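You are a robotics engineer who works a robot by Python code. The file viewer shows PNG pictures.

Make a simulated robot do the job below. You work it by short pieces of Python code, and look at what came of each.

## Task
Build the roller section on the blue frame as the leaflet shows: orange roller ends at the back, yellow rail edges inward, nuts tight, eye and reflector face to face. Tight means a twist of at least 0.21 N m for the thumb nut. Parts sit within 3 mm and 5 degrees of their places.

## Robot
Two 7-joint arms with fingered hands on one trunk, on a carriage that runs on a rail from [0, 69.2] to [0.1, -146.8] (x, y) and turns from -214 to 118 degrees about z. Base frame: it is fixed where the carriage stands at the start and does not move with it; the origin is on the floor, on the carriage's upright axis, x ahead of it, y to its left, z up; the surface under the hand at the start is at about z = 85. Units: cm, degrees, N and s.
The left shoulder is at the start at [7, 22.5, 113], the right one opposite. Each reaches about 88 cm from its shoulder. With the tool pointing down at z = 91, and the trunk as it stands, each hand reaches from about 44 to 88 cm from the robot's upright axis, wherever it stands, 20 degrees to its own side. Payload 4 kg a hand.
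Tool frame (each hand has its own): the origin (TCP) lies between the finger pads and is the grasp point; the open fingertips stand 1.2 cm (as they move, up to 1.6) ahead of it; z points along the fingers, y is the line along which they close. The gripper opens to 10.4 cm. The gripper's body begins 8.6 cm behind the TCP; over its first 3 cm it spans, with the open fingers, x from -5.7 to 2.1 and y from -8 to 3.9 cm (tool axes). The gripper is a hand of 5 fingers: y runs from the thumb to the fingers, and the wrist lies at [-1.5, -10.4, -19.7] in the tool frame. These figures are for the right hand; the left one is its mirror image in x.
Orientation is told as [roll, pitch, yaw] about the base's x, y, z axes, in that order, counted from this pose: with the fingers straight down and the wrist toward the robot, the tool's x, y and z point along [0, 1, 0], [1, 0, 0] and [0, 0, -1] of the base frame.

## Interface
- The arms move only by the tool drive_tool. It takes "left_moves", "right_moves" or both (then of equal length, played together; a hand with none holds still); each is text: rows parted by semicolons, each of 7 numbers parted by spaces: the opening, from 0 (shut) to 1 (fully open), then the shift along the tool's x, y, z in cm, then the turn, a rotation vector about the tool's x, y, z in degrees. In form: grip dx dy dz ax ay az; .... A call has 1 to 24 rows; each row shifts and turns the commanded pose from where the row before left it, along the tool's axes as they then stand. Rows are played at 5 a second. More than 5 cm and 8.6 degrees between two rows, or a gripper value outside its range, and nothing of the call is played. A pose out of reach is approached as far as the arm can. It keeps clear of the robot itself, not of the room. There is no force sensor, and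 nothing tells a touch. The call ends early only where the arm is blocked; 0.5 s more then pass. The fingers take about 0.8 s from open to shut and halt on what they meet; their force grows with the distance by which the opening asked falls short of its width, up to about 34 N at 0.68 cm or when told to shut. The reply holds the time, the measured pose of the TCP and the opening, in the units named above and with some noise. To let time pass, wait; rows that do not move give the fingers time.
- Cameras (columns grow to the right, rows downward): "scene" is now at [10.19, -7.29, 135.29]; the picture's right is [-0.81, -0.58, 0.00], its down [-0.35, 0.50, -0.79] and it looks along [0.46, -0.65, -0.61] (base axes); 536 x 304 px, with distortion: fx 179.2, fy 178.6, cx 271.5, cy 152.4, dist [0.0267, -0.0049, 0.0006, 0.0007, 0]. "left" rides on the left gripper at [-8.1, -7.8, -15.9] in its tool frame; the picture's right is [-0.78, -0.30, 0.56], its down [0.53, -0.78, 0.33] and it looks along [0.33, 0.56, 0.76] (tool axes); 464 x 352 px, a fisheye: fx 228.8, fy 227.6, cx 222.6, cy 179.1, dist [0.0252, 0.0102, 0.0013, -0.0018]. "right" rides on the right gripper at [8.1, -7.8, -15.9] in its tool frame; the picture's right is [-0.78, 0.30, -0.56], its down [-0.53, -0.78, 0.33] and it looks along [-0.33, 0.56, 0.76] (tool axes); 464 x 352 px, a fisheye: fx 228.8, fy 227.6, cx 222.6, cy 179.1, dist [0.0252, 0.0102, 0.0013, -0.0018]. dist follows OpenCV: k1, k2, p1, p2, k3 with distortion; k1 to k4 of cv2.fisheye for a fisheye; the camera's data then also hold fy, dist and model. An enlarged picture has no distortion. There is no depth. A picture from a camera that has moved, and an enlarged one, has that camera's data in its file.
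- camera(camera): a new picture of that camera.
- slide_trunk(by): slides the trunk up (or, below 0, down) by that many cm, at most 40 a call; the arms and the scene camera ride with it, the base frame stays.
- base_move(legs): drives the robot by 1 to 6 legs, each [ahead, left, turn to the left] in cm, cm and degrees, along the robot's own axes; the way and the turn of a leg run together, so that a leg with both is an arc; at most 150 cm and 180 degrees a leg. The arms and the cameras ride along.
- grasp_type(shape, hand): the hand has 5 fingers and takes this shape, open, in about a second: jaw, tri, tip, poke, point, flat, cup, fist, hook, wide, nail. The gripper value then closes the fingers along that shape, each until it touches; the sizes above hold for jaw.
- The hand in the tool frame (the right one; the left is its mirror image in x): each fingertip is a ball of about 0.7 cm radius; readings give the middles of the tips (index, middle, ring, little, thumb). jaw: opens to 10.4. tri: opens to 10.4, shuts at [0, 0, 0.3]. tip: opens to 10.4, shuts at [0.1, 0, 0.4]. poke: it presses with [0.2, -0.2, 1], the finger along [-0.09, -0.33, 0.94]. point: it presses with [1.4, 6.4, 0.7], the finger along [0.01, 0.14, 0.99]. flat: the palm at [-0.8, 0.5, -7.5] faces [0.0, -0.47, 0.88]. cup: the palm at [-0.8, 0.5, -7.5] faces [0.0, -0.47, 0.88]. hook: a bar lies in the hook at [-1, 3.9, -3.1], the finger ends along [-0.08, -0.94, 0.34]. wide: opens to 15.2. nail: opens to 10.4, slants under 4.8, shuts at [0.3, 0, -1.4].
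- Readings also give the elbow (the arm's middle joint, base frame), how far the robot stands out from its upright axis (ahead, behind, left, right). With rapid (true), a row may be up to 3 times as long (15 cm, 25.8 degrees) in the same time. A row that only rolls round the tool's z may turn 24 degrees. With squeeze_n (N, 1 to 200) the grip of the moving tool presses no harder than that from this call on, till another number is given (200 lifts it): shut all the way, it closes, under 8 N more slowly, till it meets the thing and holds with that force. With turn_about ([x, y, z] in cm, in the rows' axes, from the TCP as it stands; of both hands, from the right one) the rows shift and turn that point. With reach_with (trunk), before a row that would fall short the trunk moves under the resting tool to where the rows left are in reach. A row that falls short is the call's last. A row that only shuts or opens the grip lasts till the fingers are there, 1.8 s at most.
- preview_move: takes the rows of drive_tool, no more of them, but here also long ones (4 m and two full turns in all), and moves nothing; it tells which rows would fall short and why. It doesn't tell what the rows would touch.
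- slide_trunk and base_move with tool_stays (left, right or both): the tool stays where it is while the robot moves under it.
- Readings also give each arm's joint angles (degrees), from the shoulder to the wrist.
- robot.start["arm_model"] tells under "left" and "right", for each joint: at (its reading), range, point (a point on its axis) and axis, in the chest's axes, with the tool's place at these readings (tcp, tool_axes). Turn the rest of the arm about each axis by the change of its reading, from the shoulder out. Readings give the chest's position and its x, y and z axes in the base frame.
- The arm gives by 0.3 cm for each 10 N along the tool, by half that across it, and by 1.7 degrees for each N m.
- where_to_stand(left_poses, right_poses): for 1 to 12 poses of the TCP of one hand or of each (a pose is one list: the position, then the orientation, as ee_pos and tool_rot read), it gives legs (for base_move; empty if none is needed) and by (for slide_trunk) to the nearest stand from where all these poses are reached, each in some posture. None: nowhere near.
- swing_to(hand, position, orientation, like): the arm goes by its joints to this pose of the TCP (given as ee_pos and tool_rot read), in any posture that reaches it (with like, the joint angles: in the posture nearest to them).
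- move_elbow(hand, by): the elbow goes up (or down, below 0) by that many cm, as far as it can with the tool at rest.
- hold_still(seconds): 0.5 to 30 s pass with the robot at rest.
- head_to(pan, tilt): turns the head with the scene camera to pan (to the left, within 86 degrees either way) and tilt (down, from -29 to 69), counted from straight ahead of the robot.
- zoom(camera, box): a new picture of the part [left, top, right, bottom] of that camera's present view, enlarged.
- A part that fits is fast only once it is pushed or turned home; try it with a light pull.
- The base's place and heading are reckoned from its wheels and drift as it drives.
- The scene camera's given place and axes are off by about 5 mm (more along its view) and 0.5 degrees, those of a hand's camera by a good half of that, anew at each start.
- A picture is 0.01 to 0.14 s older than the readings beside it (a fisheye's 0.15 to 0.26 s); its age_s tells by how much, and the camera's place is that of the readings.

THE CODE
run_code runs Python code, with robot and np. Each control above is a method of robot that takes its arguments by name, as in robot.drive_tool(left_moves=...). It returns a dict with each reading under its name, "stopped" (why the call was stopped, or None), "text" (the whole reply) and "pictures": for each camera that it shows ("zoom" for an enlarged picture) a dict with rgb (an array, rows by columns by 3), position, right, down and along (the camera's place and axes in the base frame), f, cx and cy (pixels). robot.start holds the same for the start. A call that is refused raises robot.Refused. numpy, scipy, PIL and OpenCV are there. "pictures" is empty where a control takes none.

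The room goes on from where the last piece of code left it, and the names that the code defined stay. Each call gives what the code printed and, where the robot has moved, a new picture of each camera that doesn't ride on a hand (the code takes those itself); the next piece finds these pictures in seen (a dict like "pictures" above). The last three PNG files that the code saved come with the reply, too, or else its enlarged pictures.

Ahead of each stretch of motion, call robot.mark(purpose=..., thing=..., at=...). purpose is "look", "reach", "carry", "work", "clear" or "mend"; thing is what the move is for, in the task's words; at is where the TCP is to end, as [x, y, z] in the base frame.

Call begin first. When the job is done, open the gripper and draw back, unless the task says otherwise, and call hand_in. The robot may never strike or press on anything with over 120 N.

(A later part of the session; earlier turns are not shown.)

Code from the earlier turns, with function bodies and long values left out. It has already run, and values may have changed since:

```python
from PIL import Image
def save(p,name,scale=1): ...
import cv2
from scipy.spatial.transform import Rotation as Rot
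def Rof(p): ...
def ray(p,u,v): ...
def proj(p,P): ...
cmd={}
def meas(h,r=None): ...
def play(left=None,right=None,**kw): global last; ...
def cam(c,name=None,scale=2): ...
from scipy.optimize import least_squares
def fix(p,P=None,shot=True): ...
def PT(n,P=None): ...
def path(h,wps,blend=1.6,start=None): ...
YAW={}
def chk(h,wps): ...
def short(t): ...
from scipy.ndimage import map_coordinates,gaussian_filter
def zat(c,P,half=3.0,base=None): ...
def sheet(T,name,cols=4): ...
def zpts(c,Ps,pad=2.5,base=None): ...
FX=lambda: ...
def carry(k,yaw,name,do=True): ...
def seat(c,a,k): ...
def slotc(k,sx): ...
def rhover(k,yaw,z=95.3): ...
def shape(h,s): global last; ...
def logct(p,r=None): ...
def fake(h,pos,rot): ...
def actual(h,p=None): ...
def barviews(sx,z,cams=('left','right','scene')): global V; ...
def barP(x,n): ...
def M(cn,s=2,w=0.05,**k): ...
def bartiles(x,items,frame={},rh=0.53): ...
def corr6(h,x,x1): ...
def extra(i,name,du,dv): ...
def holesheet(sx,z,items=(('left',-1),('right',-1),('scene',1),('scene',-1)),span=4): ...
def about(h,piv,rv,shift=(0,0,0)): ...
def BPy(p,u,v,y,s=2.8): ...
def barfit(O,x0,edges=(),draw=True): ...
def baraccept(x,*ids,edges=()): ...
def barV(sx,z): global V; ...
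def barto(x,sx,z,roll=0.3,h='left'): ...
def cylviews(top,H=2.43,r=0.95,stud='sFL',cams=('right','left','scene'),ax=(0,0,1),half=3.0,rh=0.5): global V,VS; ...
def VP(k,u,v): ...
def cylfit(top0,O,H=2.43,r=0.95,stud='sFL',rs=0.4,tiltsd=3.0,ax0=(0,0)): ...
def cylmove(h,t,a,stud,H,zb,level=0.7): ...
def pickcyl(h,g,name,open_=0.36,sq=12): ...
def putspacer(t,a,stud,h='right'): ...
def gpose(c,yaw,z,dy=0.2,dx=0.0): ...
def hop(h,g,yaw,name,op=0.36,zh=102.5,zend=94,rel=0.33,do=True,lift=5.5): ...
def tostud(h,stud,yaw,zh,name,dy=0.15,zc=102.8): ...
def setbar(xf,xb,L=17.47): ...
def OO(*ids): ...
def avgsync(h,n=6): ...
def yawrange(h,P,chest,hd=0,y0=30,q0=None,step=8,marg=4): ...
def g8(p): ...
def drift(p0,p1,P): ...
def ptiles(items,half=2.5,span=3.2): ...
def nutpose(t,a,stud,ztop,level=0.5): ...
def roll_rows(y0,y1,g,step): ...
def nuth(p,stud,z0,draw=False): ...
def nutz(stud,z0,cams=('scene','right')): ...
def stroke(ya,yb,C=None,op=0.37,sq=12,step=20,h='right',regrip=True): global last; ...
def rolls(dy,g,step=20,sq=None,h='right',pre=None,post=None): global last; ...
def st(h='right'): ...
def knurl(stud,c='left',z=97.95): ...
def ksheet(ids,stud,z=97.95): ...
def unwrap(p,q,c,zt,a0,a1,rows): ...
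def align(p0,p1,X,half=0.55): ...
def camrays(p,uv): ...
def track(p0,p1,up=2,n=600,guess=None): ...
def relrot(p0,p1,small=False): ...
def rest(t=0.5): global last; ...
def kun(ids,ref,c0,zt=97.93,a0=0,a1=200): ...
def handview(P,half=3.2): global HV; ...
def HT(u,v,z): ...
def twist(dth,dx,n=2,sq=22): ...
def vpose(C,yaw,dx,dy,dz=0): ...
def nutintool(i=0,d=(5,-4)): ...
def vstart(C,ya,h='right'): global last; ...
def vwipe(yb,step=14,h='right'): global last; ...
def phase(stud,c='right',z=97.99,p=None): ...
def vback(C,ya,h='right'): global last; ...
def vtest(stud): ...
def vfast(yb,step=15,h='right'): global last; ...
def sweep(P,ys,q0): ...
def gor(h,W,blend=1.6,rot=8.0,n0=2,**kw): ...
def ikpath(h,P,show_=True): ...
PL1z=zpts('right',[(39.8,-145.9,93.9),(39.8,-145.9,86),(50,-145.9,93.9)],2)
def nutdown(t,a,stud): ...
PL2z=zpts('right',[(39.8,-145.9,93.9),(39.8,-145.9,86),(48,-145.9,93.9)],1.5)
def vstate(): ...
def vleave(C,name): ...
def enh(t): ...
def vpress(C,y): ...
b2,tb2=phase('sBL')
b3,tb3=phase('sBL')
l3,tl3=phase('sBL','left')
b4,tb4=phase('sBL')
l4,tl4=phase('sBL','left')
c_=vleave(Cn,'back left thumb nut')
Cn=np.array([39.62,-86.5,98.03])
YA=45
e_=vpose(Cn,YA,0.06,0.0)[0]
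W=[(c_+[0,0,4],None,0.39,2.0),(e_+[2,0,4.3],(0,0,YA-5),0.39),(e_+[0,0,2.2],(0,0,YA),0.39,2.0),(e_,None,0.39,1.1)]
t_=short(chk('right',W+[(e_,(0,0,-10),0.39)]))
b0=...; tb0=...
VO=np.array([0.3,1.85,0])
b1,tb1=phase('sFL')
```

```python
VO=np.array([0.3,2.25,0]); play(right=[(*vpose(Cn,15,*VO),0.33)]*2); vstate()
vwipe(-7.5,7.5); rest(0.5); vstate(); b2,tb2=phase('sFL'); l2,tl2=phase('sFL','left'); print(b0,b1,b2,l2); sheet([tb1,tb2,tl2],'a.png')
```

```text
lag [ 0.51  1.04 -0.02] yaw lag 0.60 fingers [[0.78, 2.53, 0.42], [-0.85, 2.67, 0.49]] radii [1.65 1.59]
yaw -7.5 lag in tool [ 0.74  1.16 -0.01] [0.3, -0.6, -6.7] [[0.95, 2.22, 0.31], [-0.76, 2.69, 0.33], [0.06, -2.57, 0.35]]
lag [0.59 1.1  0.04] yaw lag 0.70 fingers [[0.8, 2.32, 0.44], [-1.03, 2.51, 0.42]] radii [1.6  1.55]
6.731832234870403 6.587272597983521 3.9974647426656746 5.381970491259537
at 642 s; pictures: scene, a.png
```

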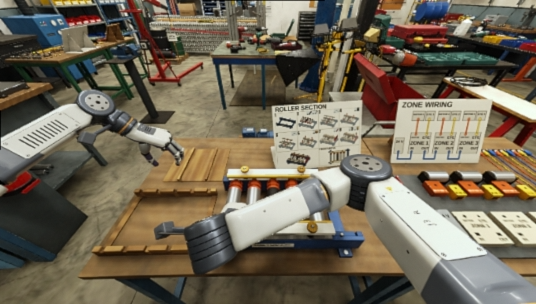

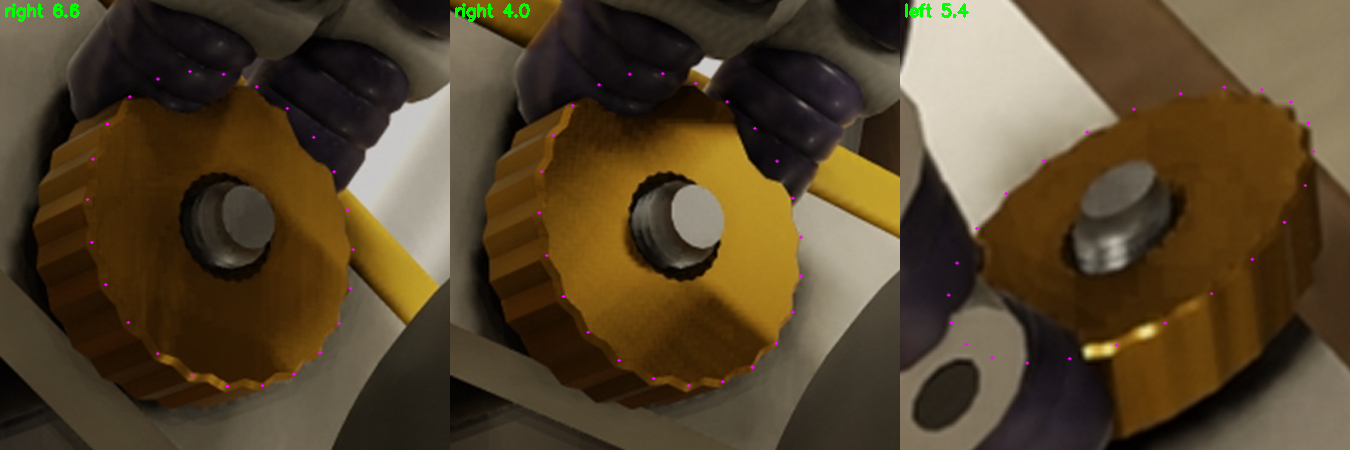

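```python
vwipe(-14.5,7.5); rest(0.5); vstate(); b3,tb3=phase('sFL'); l3,tl3=phase('sFL','left'); print(b2,b3,l2,l3); sheet([tb2,tb3,tl2,tl3],'a.png')
```

```text
yaw -14.5 lag in tool [-0.1   1.25  0.12] [0.3, -0.6, -14.3] [[0.95, 2.66, 0.38], [-1.01, 1.95, 0.22], [0.06, -2.57, 0.35]]
lag [-0.08  1.13  0.19] yaw lag -0.20 fingers [[1.02, 2.68, 0.35], [-0.78, 2.06, 0.29]] radii [1.68 1.49]
3.9974647426656746 10.671886301631666 5.381970491259537 9.408078691859812
at 643 s; pictures: scene, a.png
```

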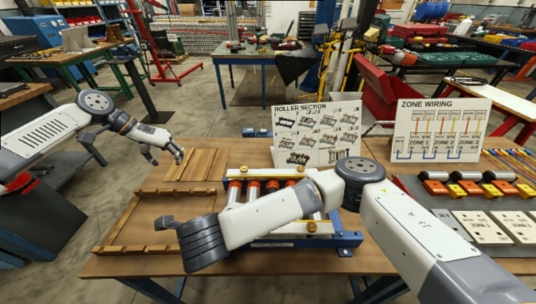

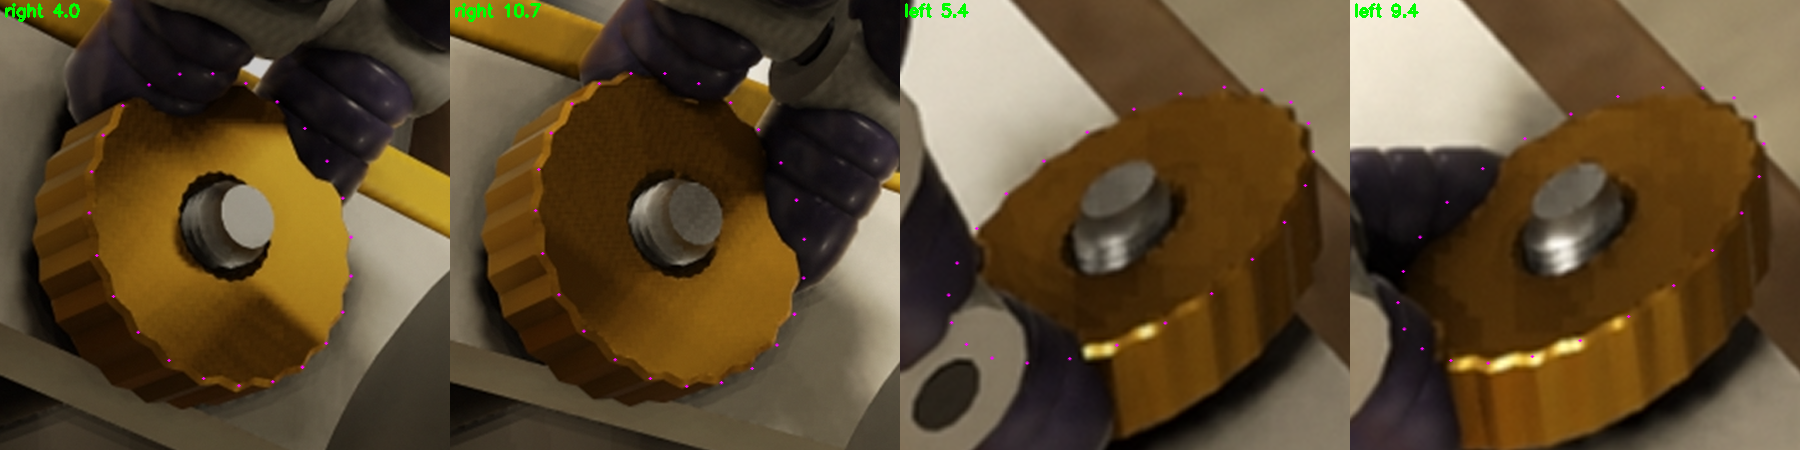

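```python
y=YAW['right']; R_=cmd['right'][1]
play(right=[(vpose(Cn,y,0.15,1.3)[0],R_,0.33),(vpose(Cn,y,0.1,0.6)[0],R_,0.35)]+[(vpose(Cn,y,0.06,0.0)[0],R_,0.38)]*4); st()
b4,tb4=phase('sFL'); l4,tl4=phase('sFL','left'); print(b4,l4); knurl('sFL'); sheet([tb0,tb4,tl4],'a.png')
```

```text
yaw -14.5 lag [ 0.06  0.19 -0.14] [ 0.18  0.08 -0.01] rot [-0.1 -0.1  0.4] [ 0.04 -0.16  0.29] gap 3.95 [[0.87, 2.61, 0.45], [-0.92, 2.71, 0.27], [0.04, -2.85, 0.21]]
10.972571052766645 11.09514866096834
at 645 s; pictures: scene, a.png
```

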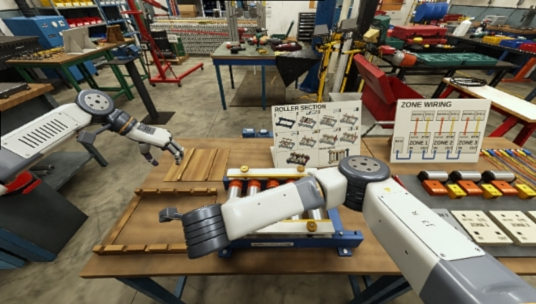

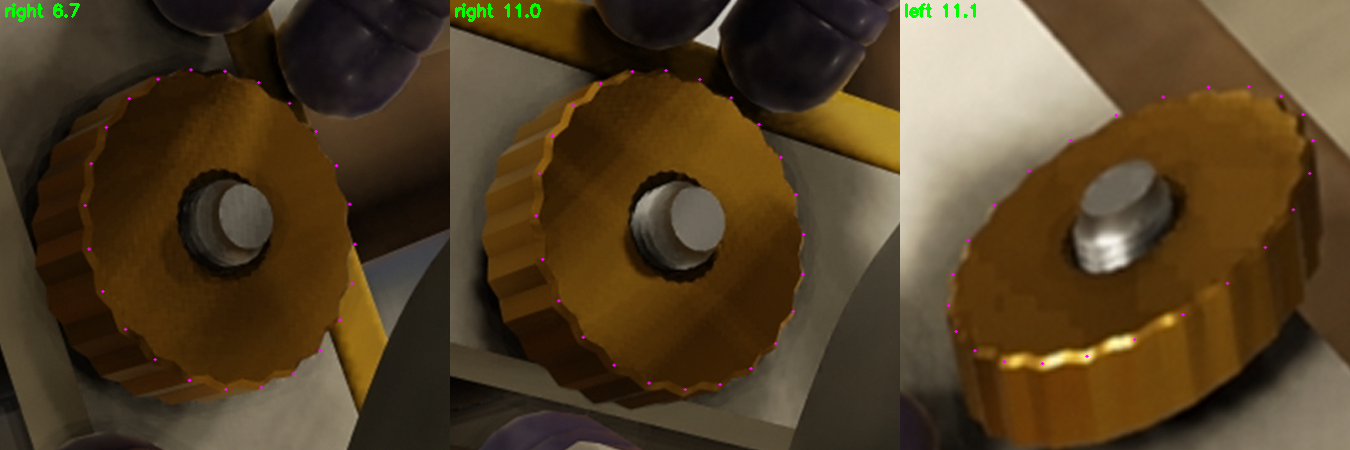

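```python
def dots(t):
    m=((t[...,0].astype(int)>200)&(t[...,2].astype(int)>180)&(t[...,1]<110)).astype(np.uint8); n,l,s,c=cv2.connectedComponentsWithStats(m); return c[1:]
# reference geometry from a fresh picture
pz=zat('right',np.r_[PT('sFL')[:2],97.99],2.3); qz=fix(pz); S=np.r_[PT('sFL')[:2],97.99]; px=np.linalg.norm(proj(qz,S+Rof(qz)[:,0])-proj(qz,S)); k=450/(4.2*px); yref=YAW['right']
def rect(t,ph,yaw,N=600):
    D=dots(t); A=np.radians(np.arange(ph,360,15)); rel=A-np.radians(yaw-yref)
    U=(proj(qz,S+1.5*np.c_[np.cos(rel),np.sin(rel),0*A])-proj(qz,S)[0])*k+225
    j=np.linalg.norm(U[:,None]-D[None],axis=2); idx=j.argmin(1); ok=j.min(1)<14
    dst=np.c_[N/2-np.sin(A)*N*0.47,N/2-np.cos(A)*N*0.47]
    H,_=cv2.findHomography(D[idx][ok],dst[ok]); return cv2.warpPerspective(t,H,(N,N),flags=cv2.INTER_CUBIC),ok.sum()
def hp(im):
    g=np.log(im.astype(float).sum(2)+30); h=gaussian_filter(g,1.0)-gaussian_filter(g,5); return np.clip(128+h*4000,0,255).astype(np.uint8)
Rs_=[rect(t,ph,y) for t,ph,y in((tb0,b0,45),(tb1,b1,15),(tb2,b2,-7.5),(tb3,b3,-14.5),(tb4,b4,-14.5))]; print([r[1] for r in Rs_])
ims=[hp(r[0]) for r in Rs_]+[np.zeros((600,600),np.uint8)]
Image.fromarray(np.vstack([np.hstack(ims[:3]),np.hstack(ims[3:])])).save('a.png')
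```

```text
[np.int64(24), np.int64(24), np.int64(24), np.int64(24), np.int64(24)]
at 645 s; pictures: a.png
```

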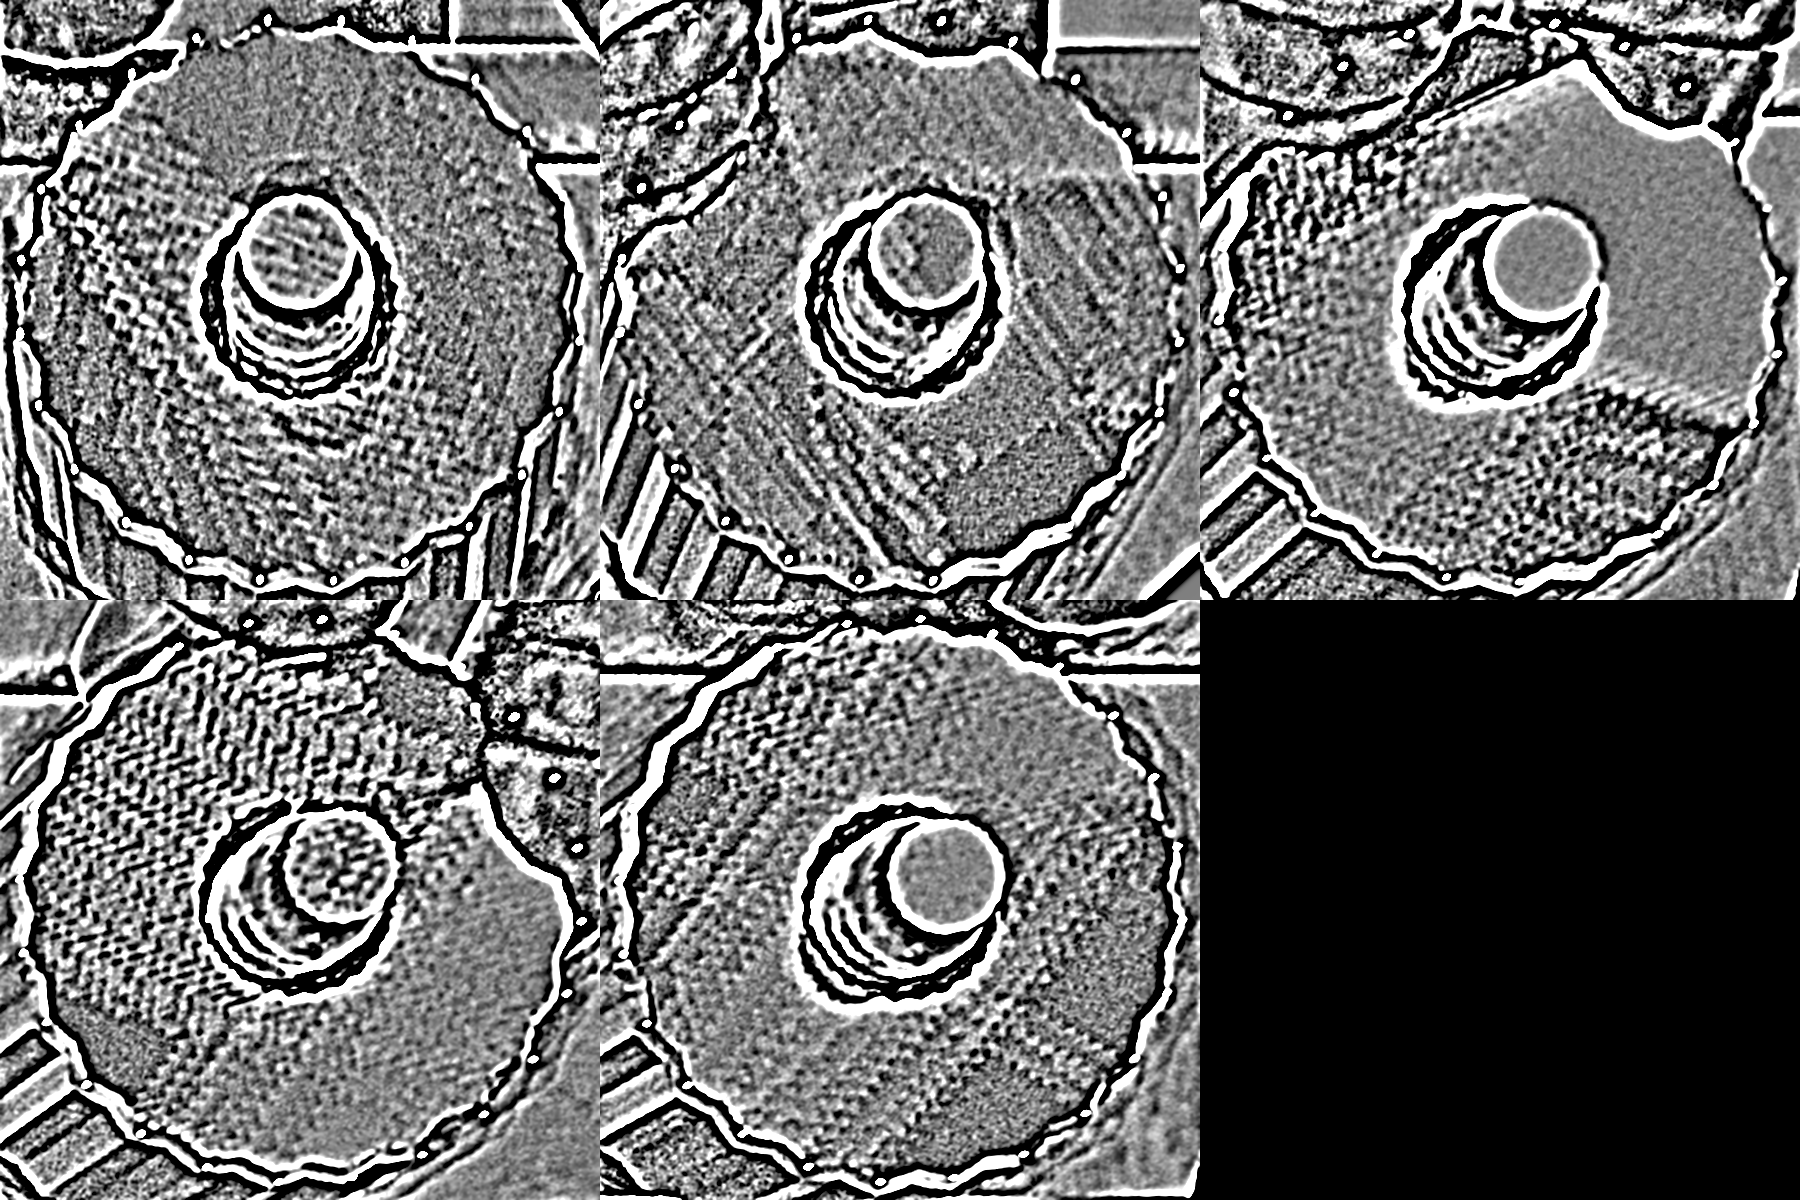

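```python
Cn=np.array([39.6,-86.52,98.0]); VO=np.array([0.3,1.8,0])
play(right=[(*vpose(Cn,y_,0.06,0.0),0.37) for y_ in (-7,1,9,17,25)]); YAW['right']=25
vpress(Cn,25); vstate(); b5,tb5=phase('sFL'); print(b5); sheet([tb5],'a.png')
```

```text
lag [-0.11  0.47  0.02] yaw lag 0.10 fingers [[0.95, 2.85, 0.52], [-0.83, 2.52, 0.43]] radii [1.61 1.71]
11.312497868811178
at 648 s; pictures: scene, a.png
```

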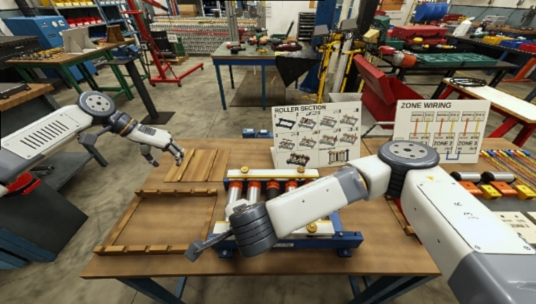

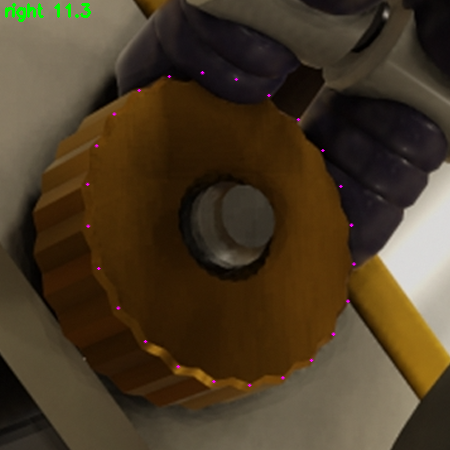

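```python
VO=np.array([0.3,2.2,0]); play(right=[(*vpose(Cn,25,0.3,2.0),0.33),(*vpose(Cn,25,*VO),0.33)]); vstate()
phs=[b5]; TT=[tb5]
for i in range(3):
    vwipe(YAW['right']-7,7.5); rest(0.5); vstate(); b,tb=phase('sFL'); phs.append(b); TT.append(tb); print('phase',round(b,1))
    if (cmd['right'][1].T@(meas('right')[0]-cmd['right'][0]))[0]>0.55: break
sheet(TT,'a.png')
```

```text
lag [-0.11  0.71  0.1 ] yaw lag 0.00 fingers [[0.95, 3.12, 0.41], [-0.98, 2.52, 0.41]] radii [1.72 1.73]
yaw 18 lag in tool [0.1  0.9  0.07] [0.2, -0.2, 17.9] [[0.88, 2.74, 0.45], [-0.92, 2.46, 0.36], [0.04, -2.53, 0.29]]
lag [ 0.15  1.05 -0.  ] yaw lag -0.20 fingers [[1.0, 2.64, 0.4], [-0.85, 2.41, 0.39]] radii [1.72 1.61]
phase 10.9
yaw 11 lag in tool [0.37 1.12 0.07] [0.2, -0.3, 11.2] [[0.95, 2.44, 0.41], [-0.82, 2.7, 0.38], [0.04, -2.53, 0.29]]
lag [0.39 1.   0.1 ] yaw lag 0.20 fingers [[0.95, 2.44, 0.41], [-0.95, 2.62, 0.38]] radii [1.62 1.66]
phase 11.5
yaw 4 lag in tool [0.39 1.08 0.09] [0.1, -0.6, 4.3] [[0.83, 2.51, 0.34], [-0.96, 2.64, 0.52], [0.04, -2.53, 0.29]]
lag [0.32 0.96 0.03] yaw lag 0.20 fingers [[0.85, 2.49, 0.35], [-0.79, 2.52, 0.49]] radii [1.52 1.49]
phase 9.3
at 653 s; pictures: scene, a.png
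```

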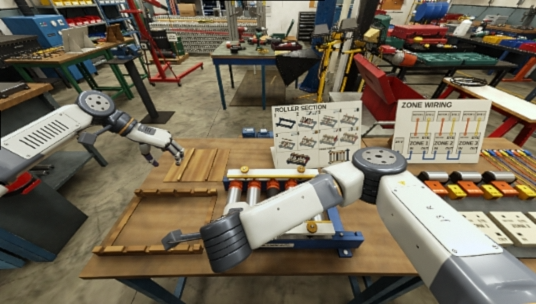

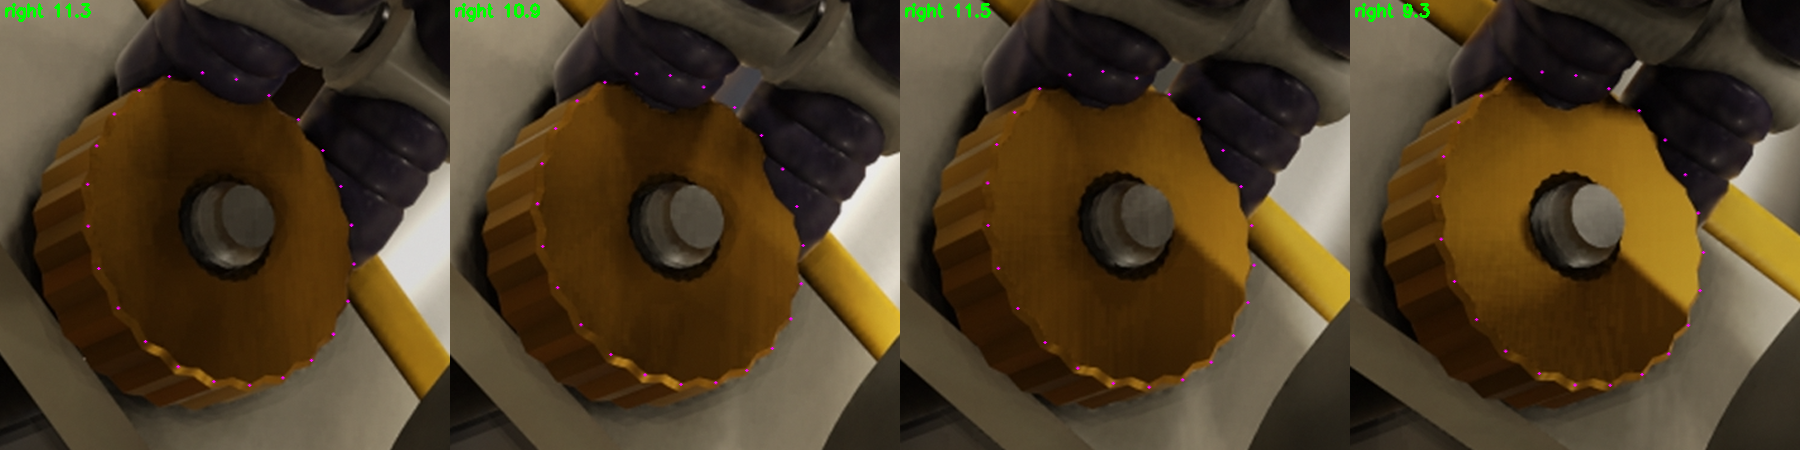

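```python
TT=TT[-1:]
for i in range(3):
    vwipe(YAW['right']-7,7.5); rest(0.5); vstate(); b,tb=phase('sFL'); phs.append(b); TT.append(tb); print('phase',round(b,1),'left',round(phase('sFL','left')[0],1))
    dx=(cmd['right'][1].T@(meas('right')[0]-cmd['right'][0]))[0]
    if dx>0.55 or dx<0.1: break
sheet(TT,'a.png')
```

```text
yaw -3 lag in tool [0.42 1.06 0.05] [0.1, -0.5, -2.9] [[0.94, 2.36, 0.35], [-0.86, 2.44, 0.39], [0.04, -2.53, 0.29]]
lag [0.4  1.05 0.07] yaw lag 0.20 fingers [[0.94, 2.36, 0.35], [-0.86, 2.44, 0.39]] radii [1.59 1.5 ]
phase 9.0 left 8.7
yaw -10 lag in tool [0.43 1.08 0.13] [0.1, -0.5, -10.0] [[0.94, 2.36, 0.33], [-0.86, 2.44, 0.39], [0.04, -2.53, 0.29]]
lag [0.32 1.03 0.06] yaw lag 0.00 fingers [[0.88, 2.54, 0.39], [-0.91, 2.4, 0.44]] radii [1.64 1.52]
phase 6.0 left 6.4
yaw -17 lag in tool [0.05 0.92 0.07] [0.1, -0.4, -17.2] [[0.9, 2.73, 0.48], [-0.89, 2.29, 0.3], [0.04, -2.53, 0.29]]
lag [-0.08  0.95  0.11] yaw lag -0.40 fingers [[0.99, 2.83, 0.44], [-0.89, 2.25, 0.34]] radii [1.7  1.61]
phase 7.0 left 6.6
at 657 s; pictures: scene, a.png
```

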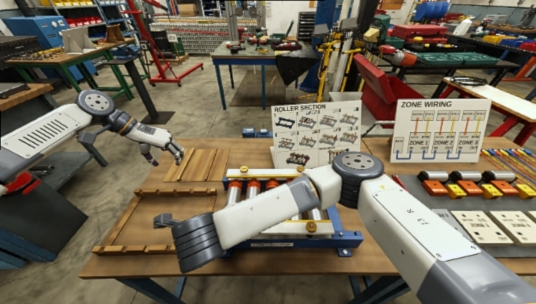

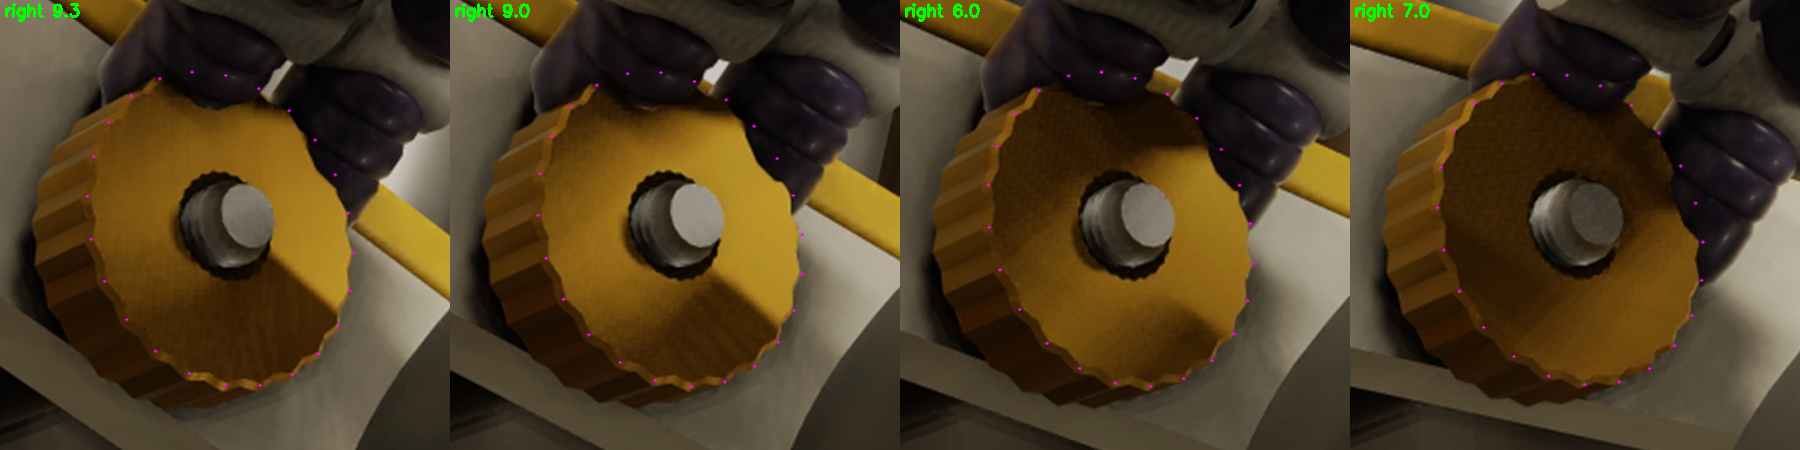

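```python
c_=vleave(Cn,'front left thumb nut')
Cn=np.array([62.45,-108.07,97.98]); YA=40; e_=vpose(Cn,YA,0.06,0.0)[0]
W=[(c_+[0,0,4],None,0.39,2.0),(e_+[-2,2,4.3],(0,0,YA-3),0.39),(e_+[0,0,2.2],(0,0,YA),0.39,2.0),(e_,None,0.39,1.1)]
t_=short(chk('right',W+[(e_,(0,0,-10),0.39)])); print(t_)
if 'every row' in t_:
    robot.mark(purpose='reach',thing='back right thumb nut',at=list(e_))
    gor('right',W); st(); print('sFL',phase('sFL','scene')[0],phase('sFL','left')[0],'sFR',phase('sFR','scene')[0],phase('sFR','left')[0]); b0,tb0=phase('sBR'); print(b0); handview(Cn)
```

```text
every row is in reach
yaw 40.0 lag [ 0.22  0.19 -0.09] [ 0.24  0.24 -0.04] rot [0.1 0.3 0.4] [0.02 0.32 0.34] gap 3.87 [[0.88, 2.68, 0.39], [-0.73, 2.71, 0.38], [-0.06, -2.8, 0.31]]
sFL 8.077236754022097 7.472280087047272 sFR 0.1617124180853728 2.3246389936565746
1.5982668274658778
at 662 s; pictures: scene, hv.png
```

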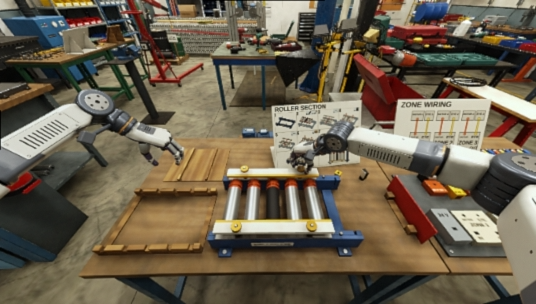

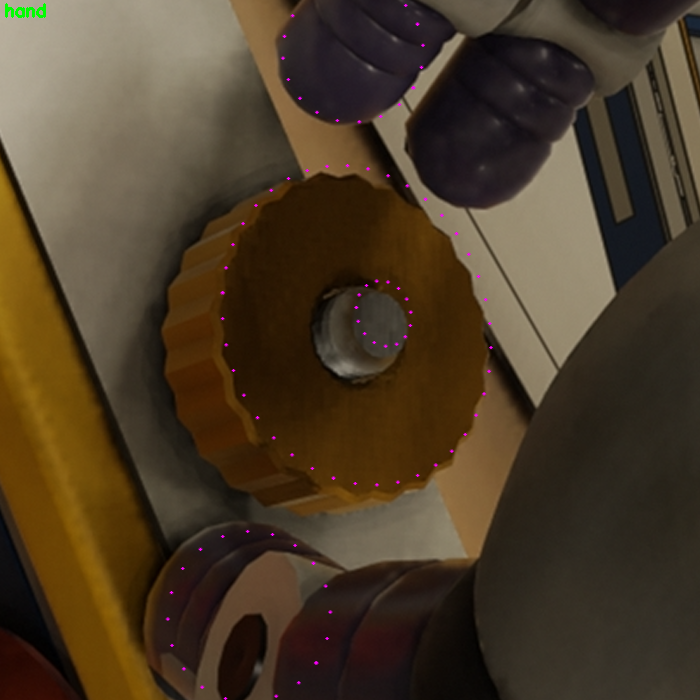

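```python
VO=np.array([0.3,2.0,0])
robot.mark(purpose='work',thing='back right thumb nut',at=list(Cn))
vpress(Cn,40); vstate(); TT=[tb0]; d0=(cmd['right'][1].T@(meas('right')[0]-cmd['right'][0]))[0]
vwipe(22,6.1); rest(0.5); vstate(); b,tb=phase('sBR'); TT.append(tb); print('phase',round(b,1))
vwipe(15,7.5); rest(0.5); vstate(); b,tb=phase('sBR'); TT.append(tb); print('phase',round(b,1))
sheet(TT,'a.png')
```

```text
lag [ 0.14  0.86 -0.06] yaw lag 0.50 fingers [[1.02, 2.93, 0.55], [-0.98, 2.86, 0.54]] radii [1.99 2.06]
yaw 22 lag in tool [ 0.52  1.21 -0.01] [0.1, -0.5, 22.7] [[0.86, 2.49, 0.39], [-0.88, 2.7, 0.41], [-0.04, -2.5, 0.3]]
lag [ 0.48  1.27 -0.07] yaw lag 0.90 fingers [[0.89, 2.39, 0.41], [-0.9, 2.62, 0.4]] radii [1.98 2.02]
phase 1.1
yaw 15 lag in tool [0.56 1.07 0.02] [-0.2, -0.6, 15.8] [[0.82, 2.27, 0.43], [-0.77, 2.56, 0.39], [-0.04, -2.5, 0.3]]
lag [0.59 1.16 0.06] yaw lag 0.70 fingers [[0.82, 2.27, 0.43], [-0.77, 2.56, 0.39]] radii [1.81 1.78]
phase 0.6
at 667 s; pictures: scene, a.png
```

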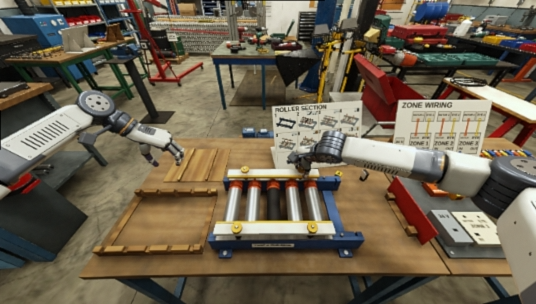

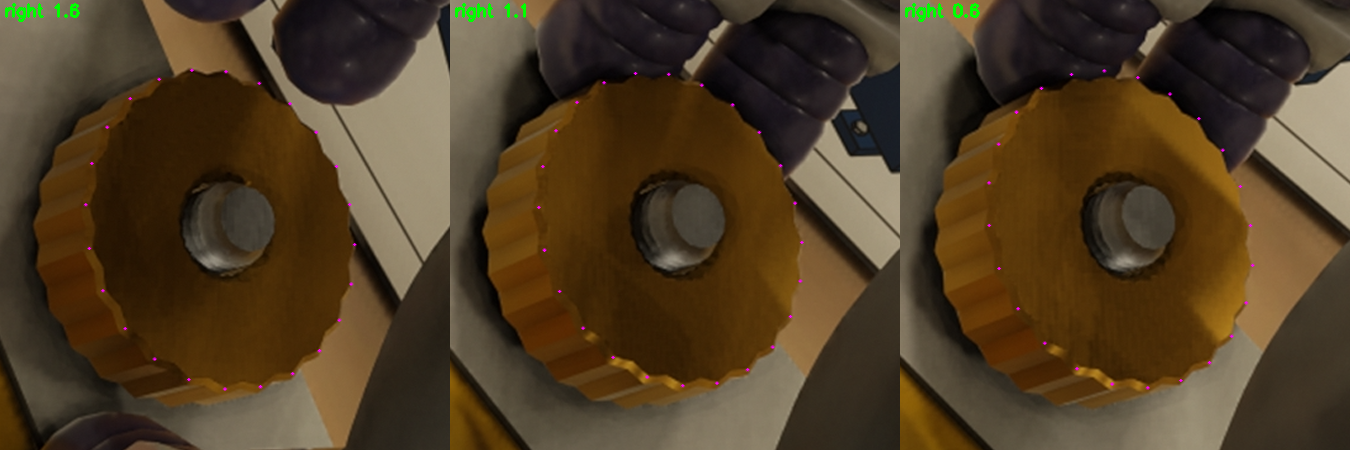

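```python
SP=zpts('scene',[(39.8,-145.9,93.9),(39.8,-145.9,85),(62.3,-145.9,93.9),(62.3,-145.9,85)],1.5); save(SP,'a.png',2)
save(PL1z,'b.png',2); save(PL2z,'c.png',2)
```

```text
at 667 s; pictures: a.png, b.png, c.png
```

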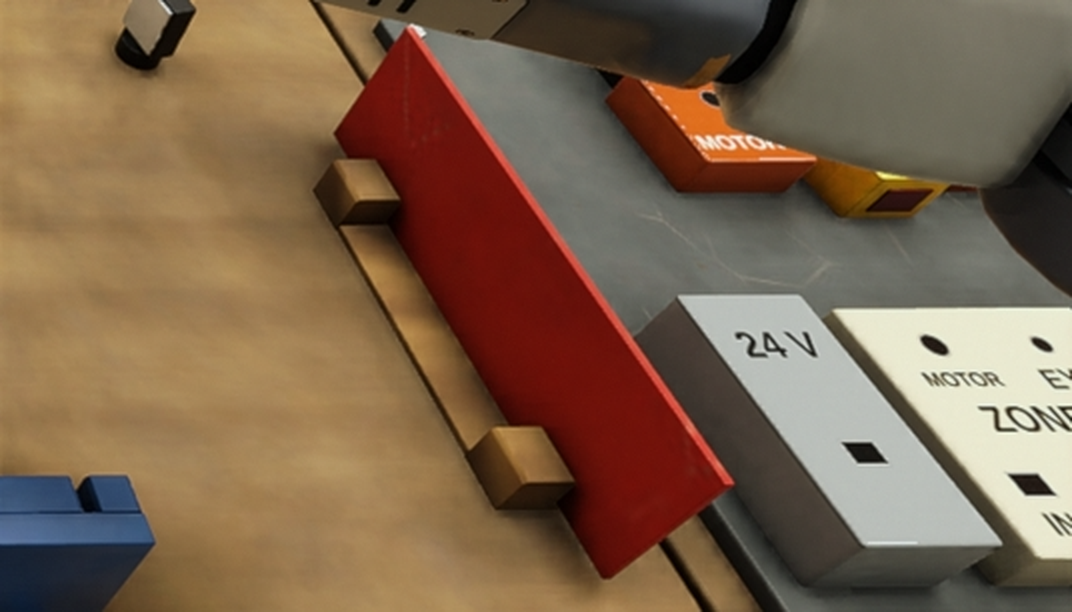

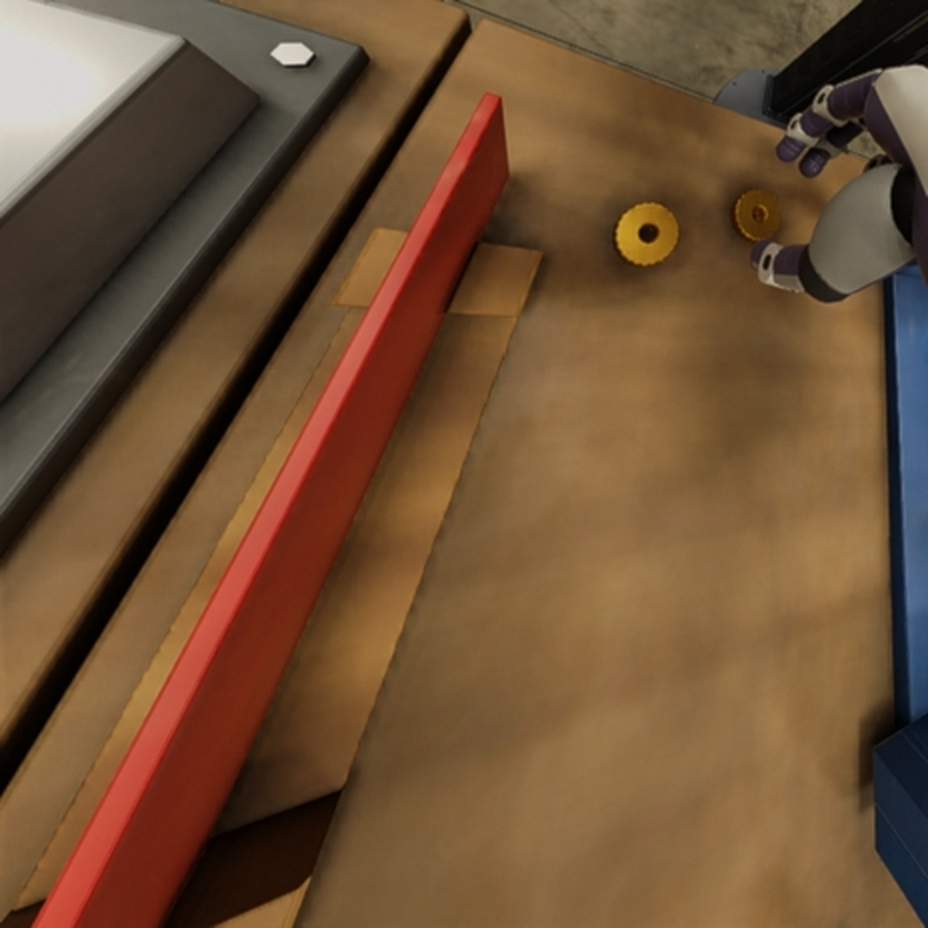

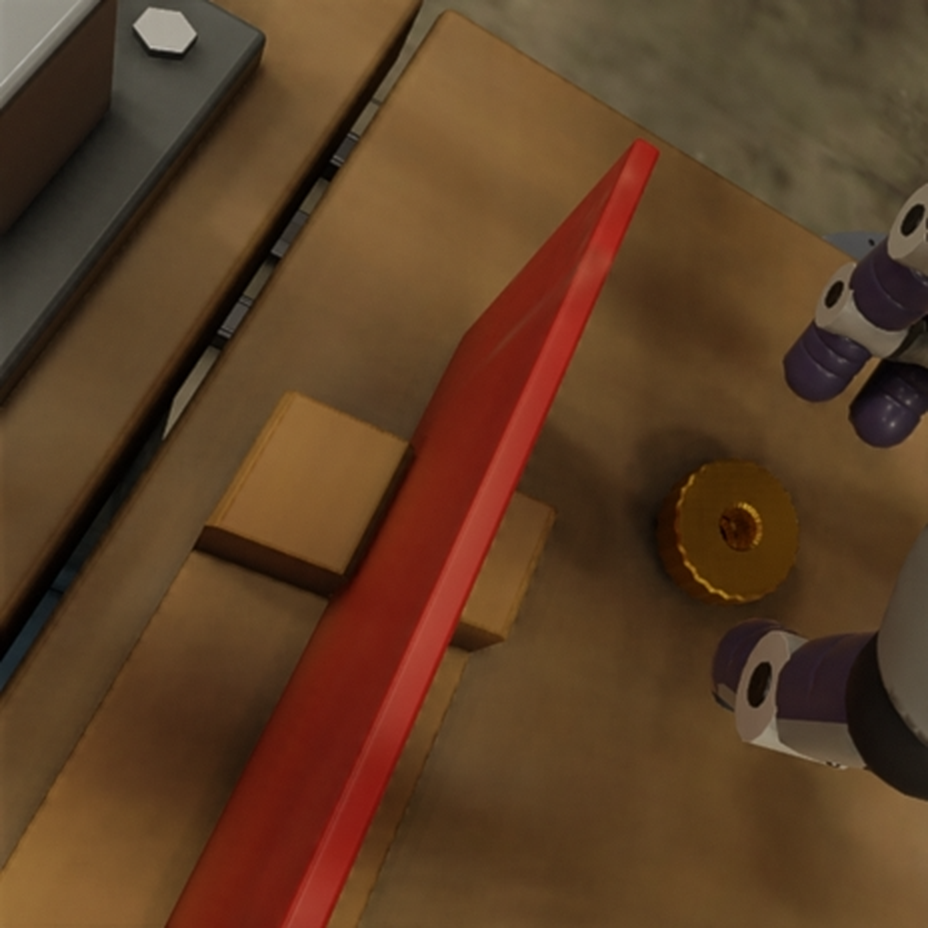

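```python
PD=dict(L=22.5,H=8.4,T=0.5)
def plP(x,c,D=None):
    D=D or PD; return x[:3]+Rot.from_euler('xyz',x[3:6],degrees=True).apply([c[0]*D['L']/2,c[1]*D['T']/2,-c[2]*D['H']])
def plfit(O,x0,dims=False,E=(),camsd=0.05):
    ks=[]; [ks.append(id(o[1])) for o in list(O)+list(E) if id(o[1]) not in ks]
    RR=[(c,ks.index(id(p)),fix(p)['position'],ray(fix(p),(u+.5)/s-.5,(v+.5)/s-.5)) for c,p,u,v,s in O]
    EE=[(c,ks.index(id(p)),fix(p)['position'],ray(fix(p),(u+.5)/s-.5,(v+.5)/s-.5)) for c,p,u,v,s in E]
    def f(x):
        D=dict(zip('LHT',x[6:9])); R=[(x[6:9]-[PD[k] for k in 'LHT'])/(1 if dims else 1e-3),x[9:]/camsd]
        for c,i,o,w in RR: R.append(np.cross(plP(x,c,D)-o-x[9+3*i:12+3*i],w)/0.04)
        for (c0,c1),i,o,w in EE:
            A=plP(x,c0,D); n=np.cross(plP(x,c1,D)-A,w); R.append([(A-o-x[9+3*i:12+3*i])@n/np.linalg.norm(n)/0.025])
        return np.concatenate(R)
    s=least_squares(f,np.r_[x0[:6],[PD[k] for k in 'LHT'],np.zeros(3*len(ks))],loss='soft_l1'); x=s.x
    sd=np.sqrt(np.diag(np.linalg.inv(s.jac.T@s.jac))); print('plate',x[:9],'\n +-',sd[:9],'max res %.1f'%np.abs(s.fun[3+3*len(ks):]).max())
    if dims: PD.update(zip('LHT',map(float,x[6:9])))
    return x[:6]
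O=[((-1,1,0),SP,726,489,2),((-1,-1,0),SP,735,484,2),((-1,1,1),SP,604,579,2),((1,1,0),SP,408,26,2),((1,1,1),SP,334,132,2),
   ((-1,-1,0),PL1z,485,93,2),((-1,1,0),PL1z,502,96,2),((-1,1,1),PL1z,508,176,2),((-1,-1,0),PL2z,637,137,2),((-1,1,0),PL2z,661,151,2),((-1,-1,1),PL2z,466,333,2)]
tp=((-1,1,0),(1,1,0)); tm=((-1,-1,0),(1,-1,0)); bpp=((-1,1,1),(1,1,1)); bm=((-1,-1,1),(1,-1,1))
E=[(tm,PL1z,34,927,2),(tp,PL1z,75,927,2),(tm,PL2z,282,927,2),(tp,PL2z,327,927,2),(bm,PL2z,167,927,2),(bpp,PL1z,216,832,2)]
xp=plfit(O,np.array([51,-145.9,93.9,0,0,0.]),True,E,0.1)
```

```text
plate [  51.069 -145.752   93.958    0.097   -0.416    0.274   22.551    8.339    0.372] 
 +- [0.091 0.072 0.119 0.162 0.177 0.105 0.077 0.063 0.021] max res 1.7
at 667 s; pictures: none, as the robot has not moved
```

```python
y_=YAW['right']; c_=vpose(Cn,y_,0.06,0.0)[0]
gP=np.array([51.07,-145.75,92.65])
W=[(c_+[0,0,4],(0,0,y_+4),0.39,2.0),((57,-125,102.5),(0,0,65),0.33),((gP[0],gP[1]+1,100.5),(0,0,90.3),0.28),((gP[0],gP[1],96.2),None,0.26,2.2)]
P=path('right',W); ikpath('right',P+[(gP,P[-1][1],0.26)])
t_=short(chk('right',W+[(gP,None,0.26),((gP[0],gP[1],104),None,0),((51.07,-122.4,104),None,0),((51.07,-122.4,96),None,0)])); print(t_)
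if 'every row' in t_:
    vleave(Cn,'back right thumb nut')
    robot.mark(purpose='reach',thing='red end-stop plate',at=list(gP))
    gor('right',W); st(); print('sBR',phase('sBR','scene')[0])
    RP=zpts('right',[(39.8,-145.75,94),(39.8,-145.75,85.5),(62.3,-145.75,94),(62.3,-145.75,85.5)],1); save(RP,'a.png',2)
    SP=zpts('scene',[(39.8,-145.9,93.9),(39.8,-145.9,85),(62.3,-145.9,93.9),(62.3,-145.9,85)],1.5); save(SP,'b.png',2); p=cam('right','r0.png',2)
```

```text
min [  59.   42.  -92.   55.   53.  -93. -105.    0.   21. -149.  118.] 
max [  82.   68.  -65.  102.  118.  -53.   54.    0.   34. -139.  122.] 
end [  59.   64.  -65.   55.  117.  -89. -105.    0.   22. -148.  118.] step [ 4.  5.  3.  7. 10.  7. 16.]
every row is in reach
yaw 90.29999999999998 lag [ 0.3   0.09 -0.01] [ 0.45  0.06 -0.15] rot [ 0.1  0.1 -0.1] [ 0.14  0.09 -0.04] gap 2.77 [[0.81, 2.01, 0.41], [-0.97, 2.09, 0.41], [-0.08, -2.16, 0.29]]
sBR 13.6331797589279
at 672 s; pictures: scene, a.png, b.png, r0.png
```

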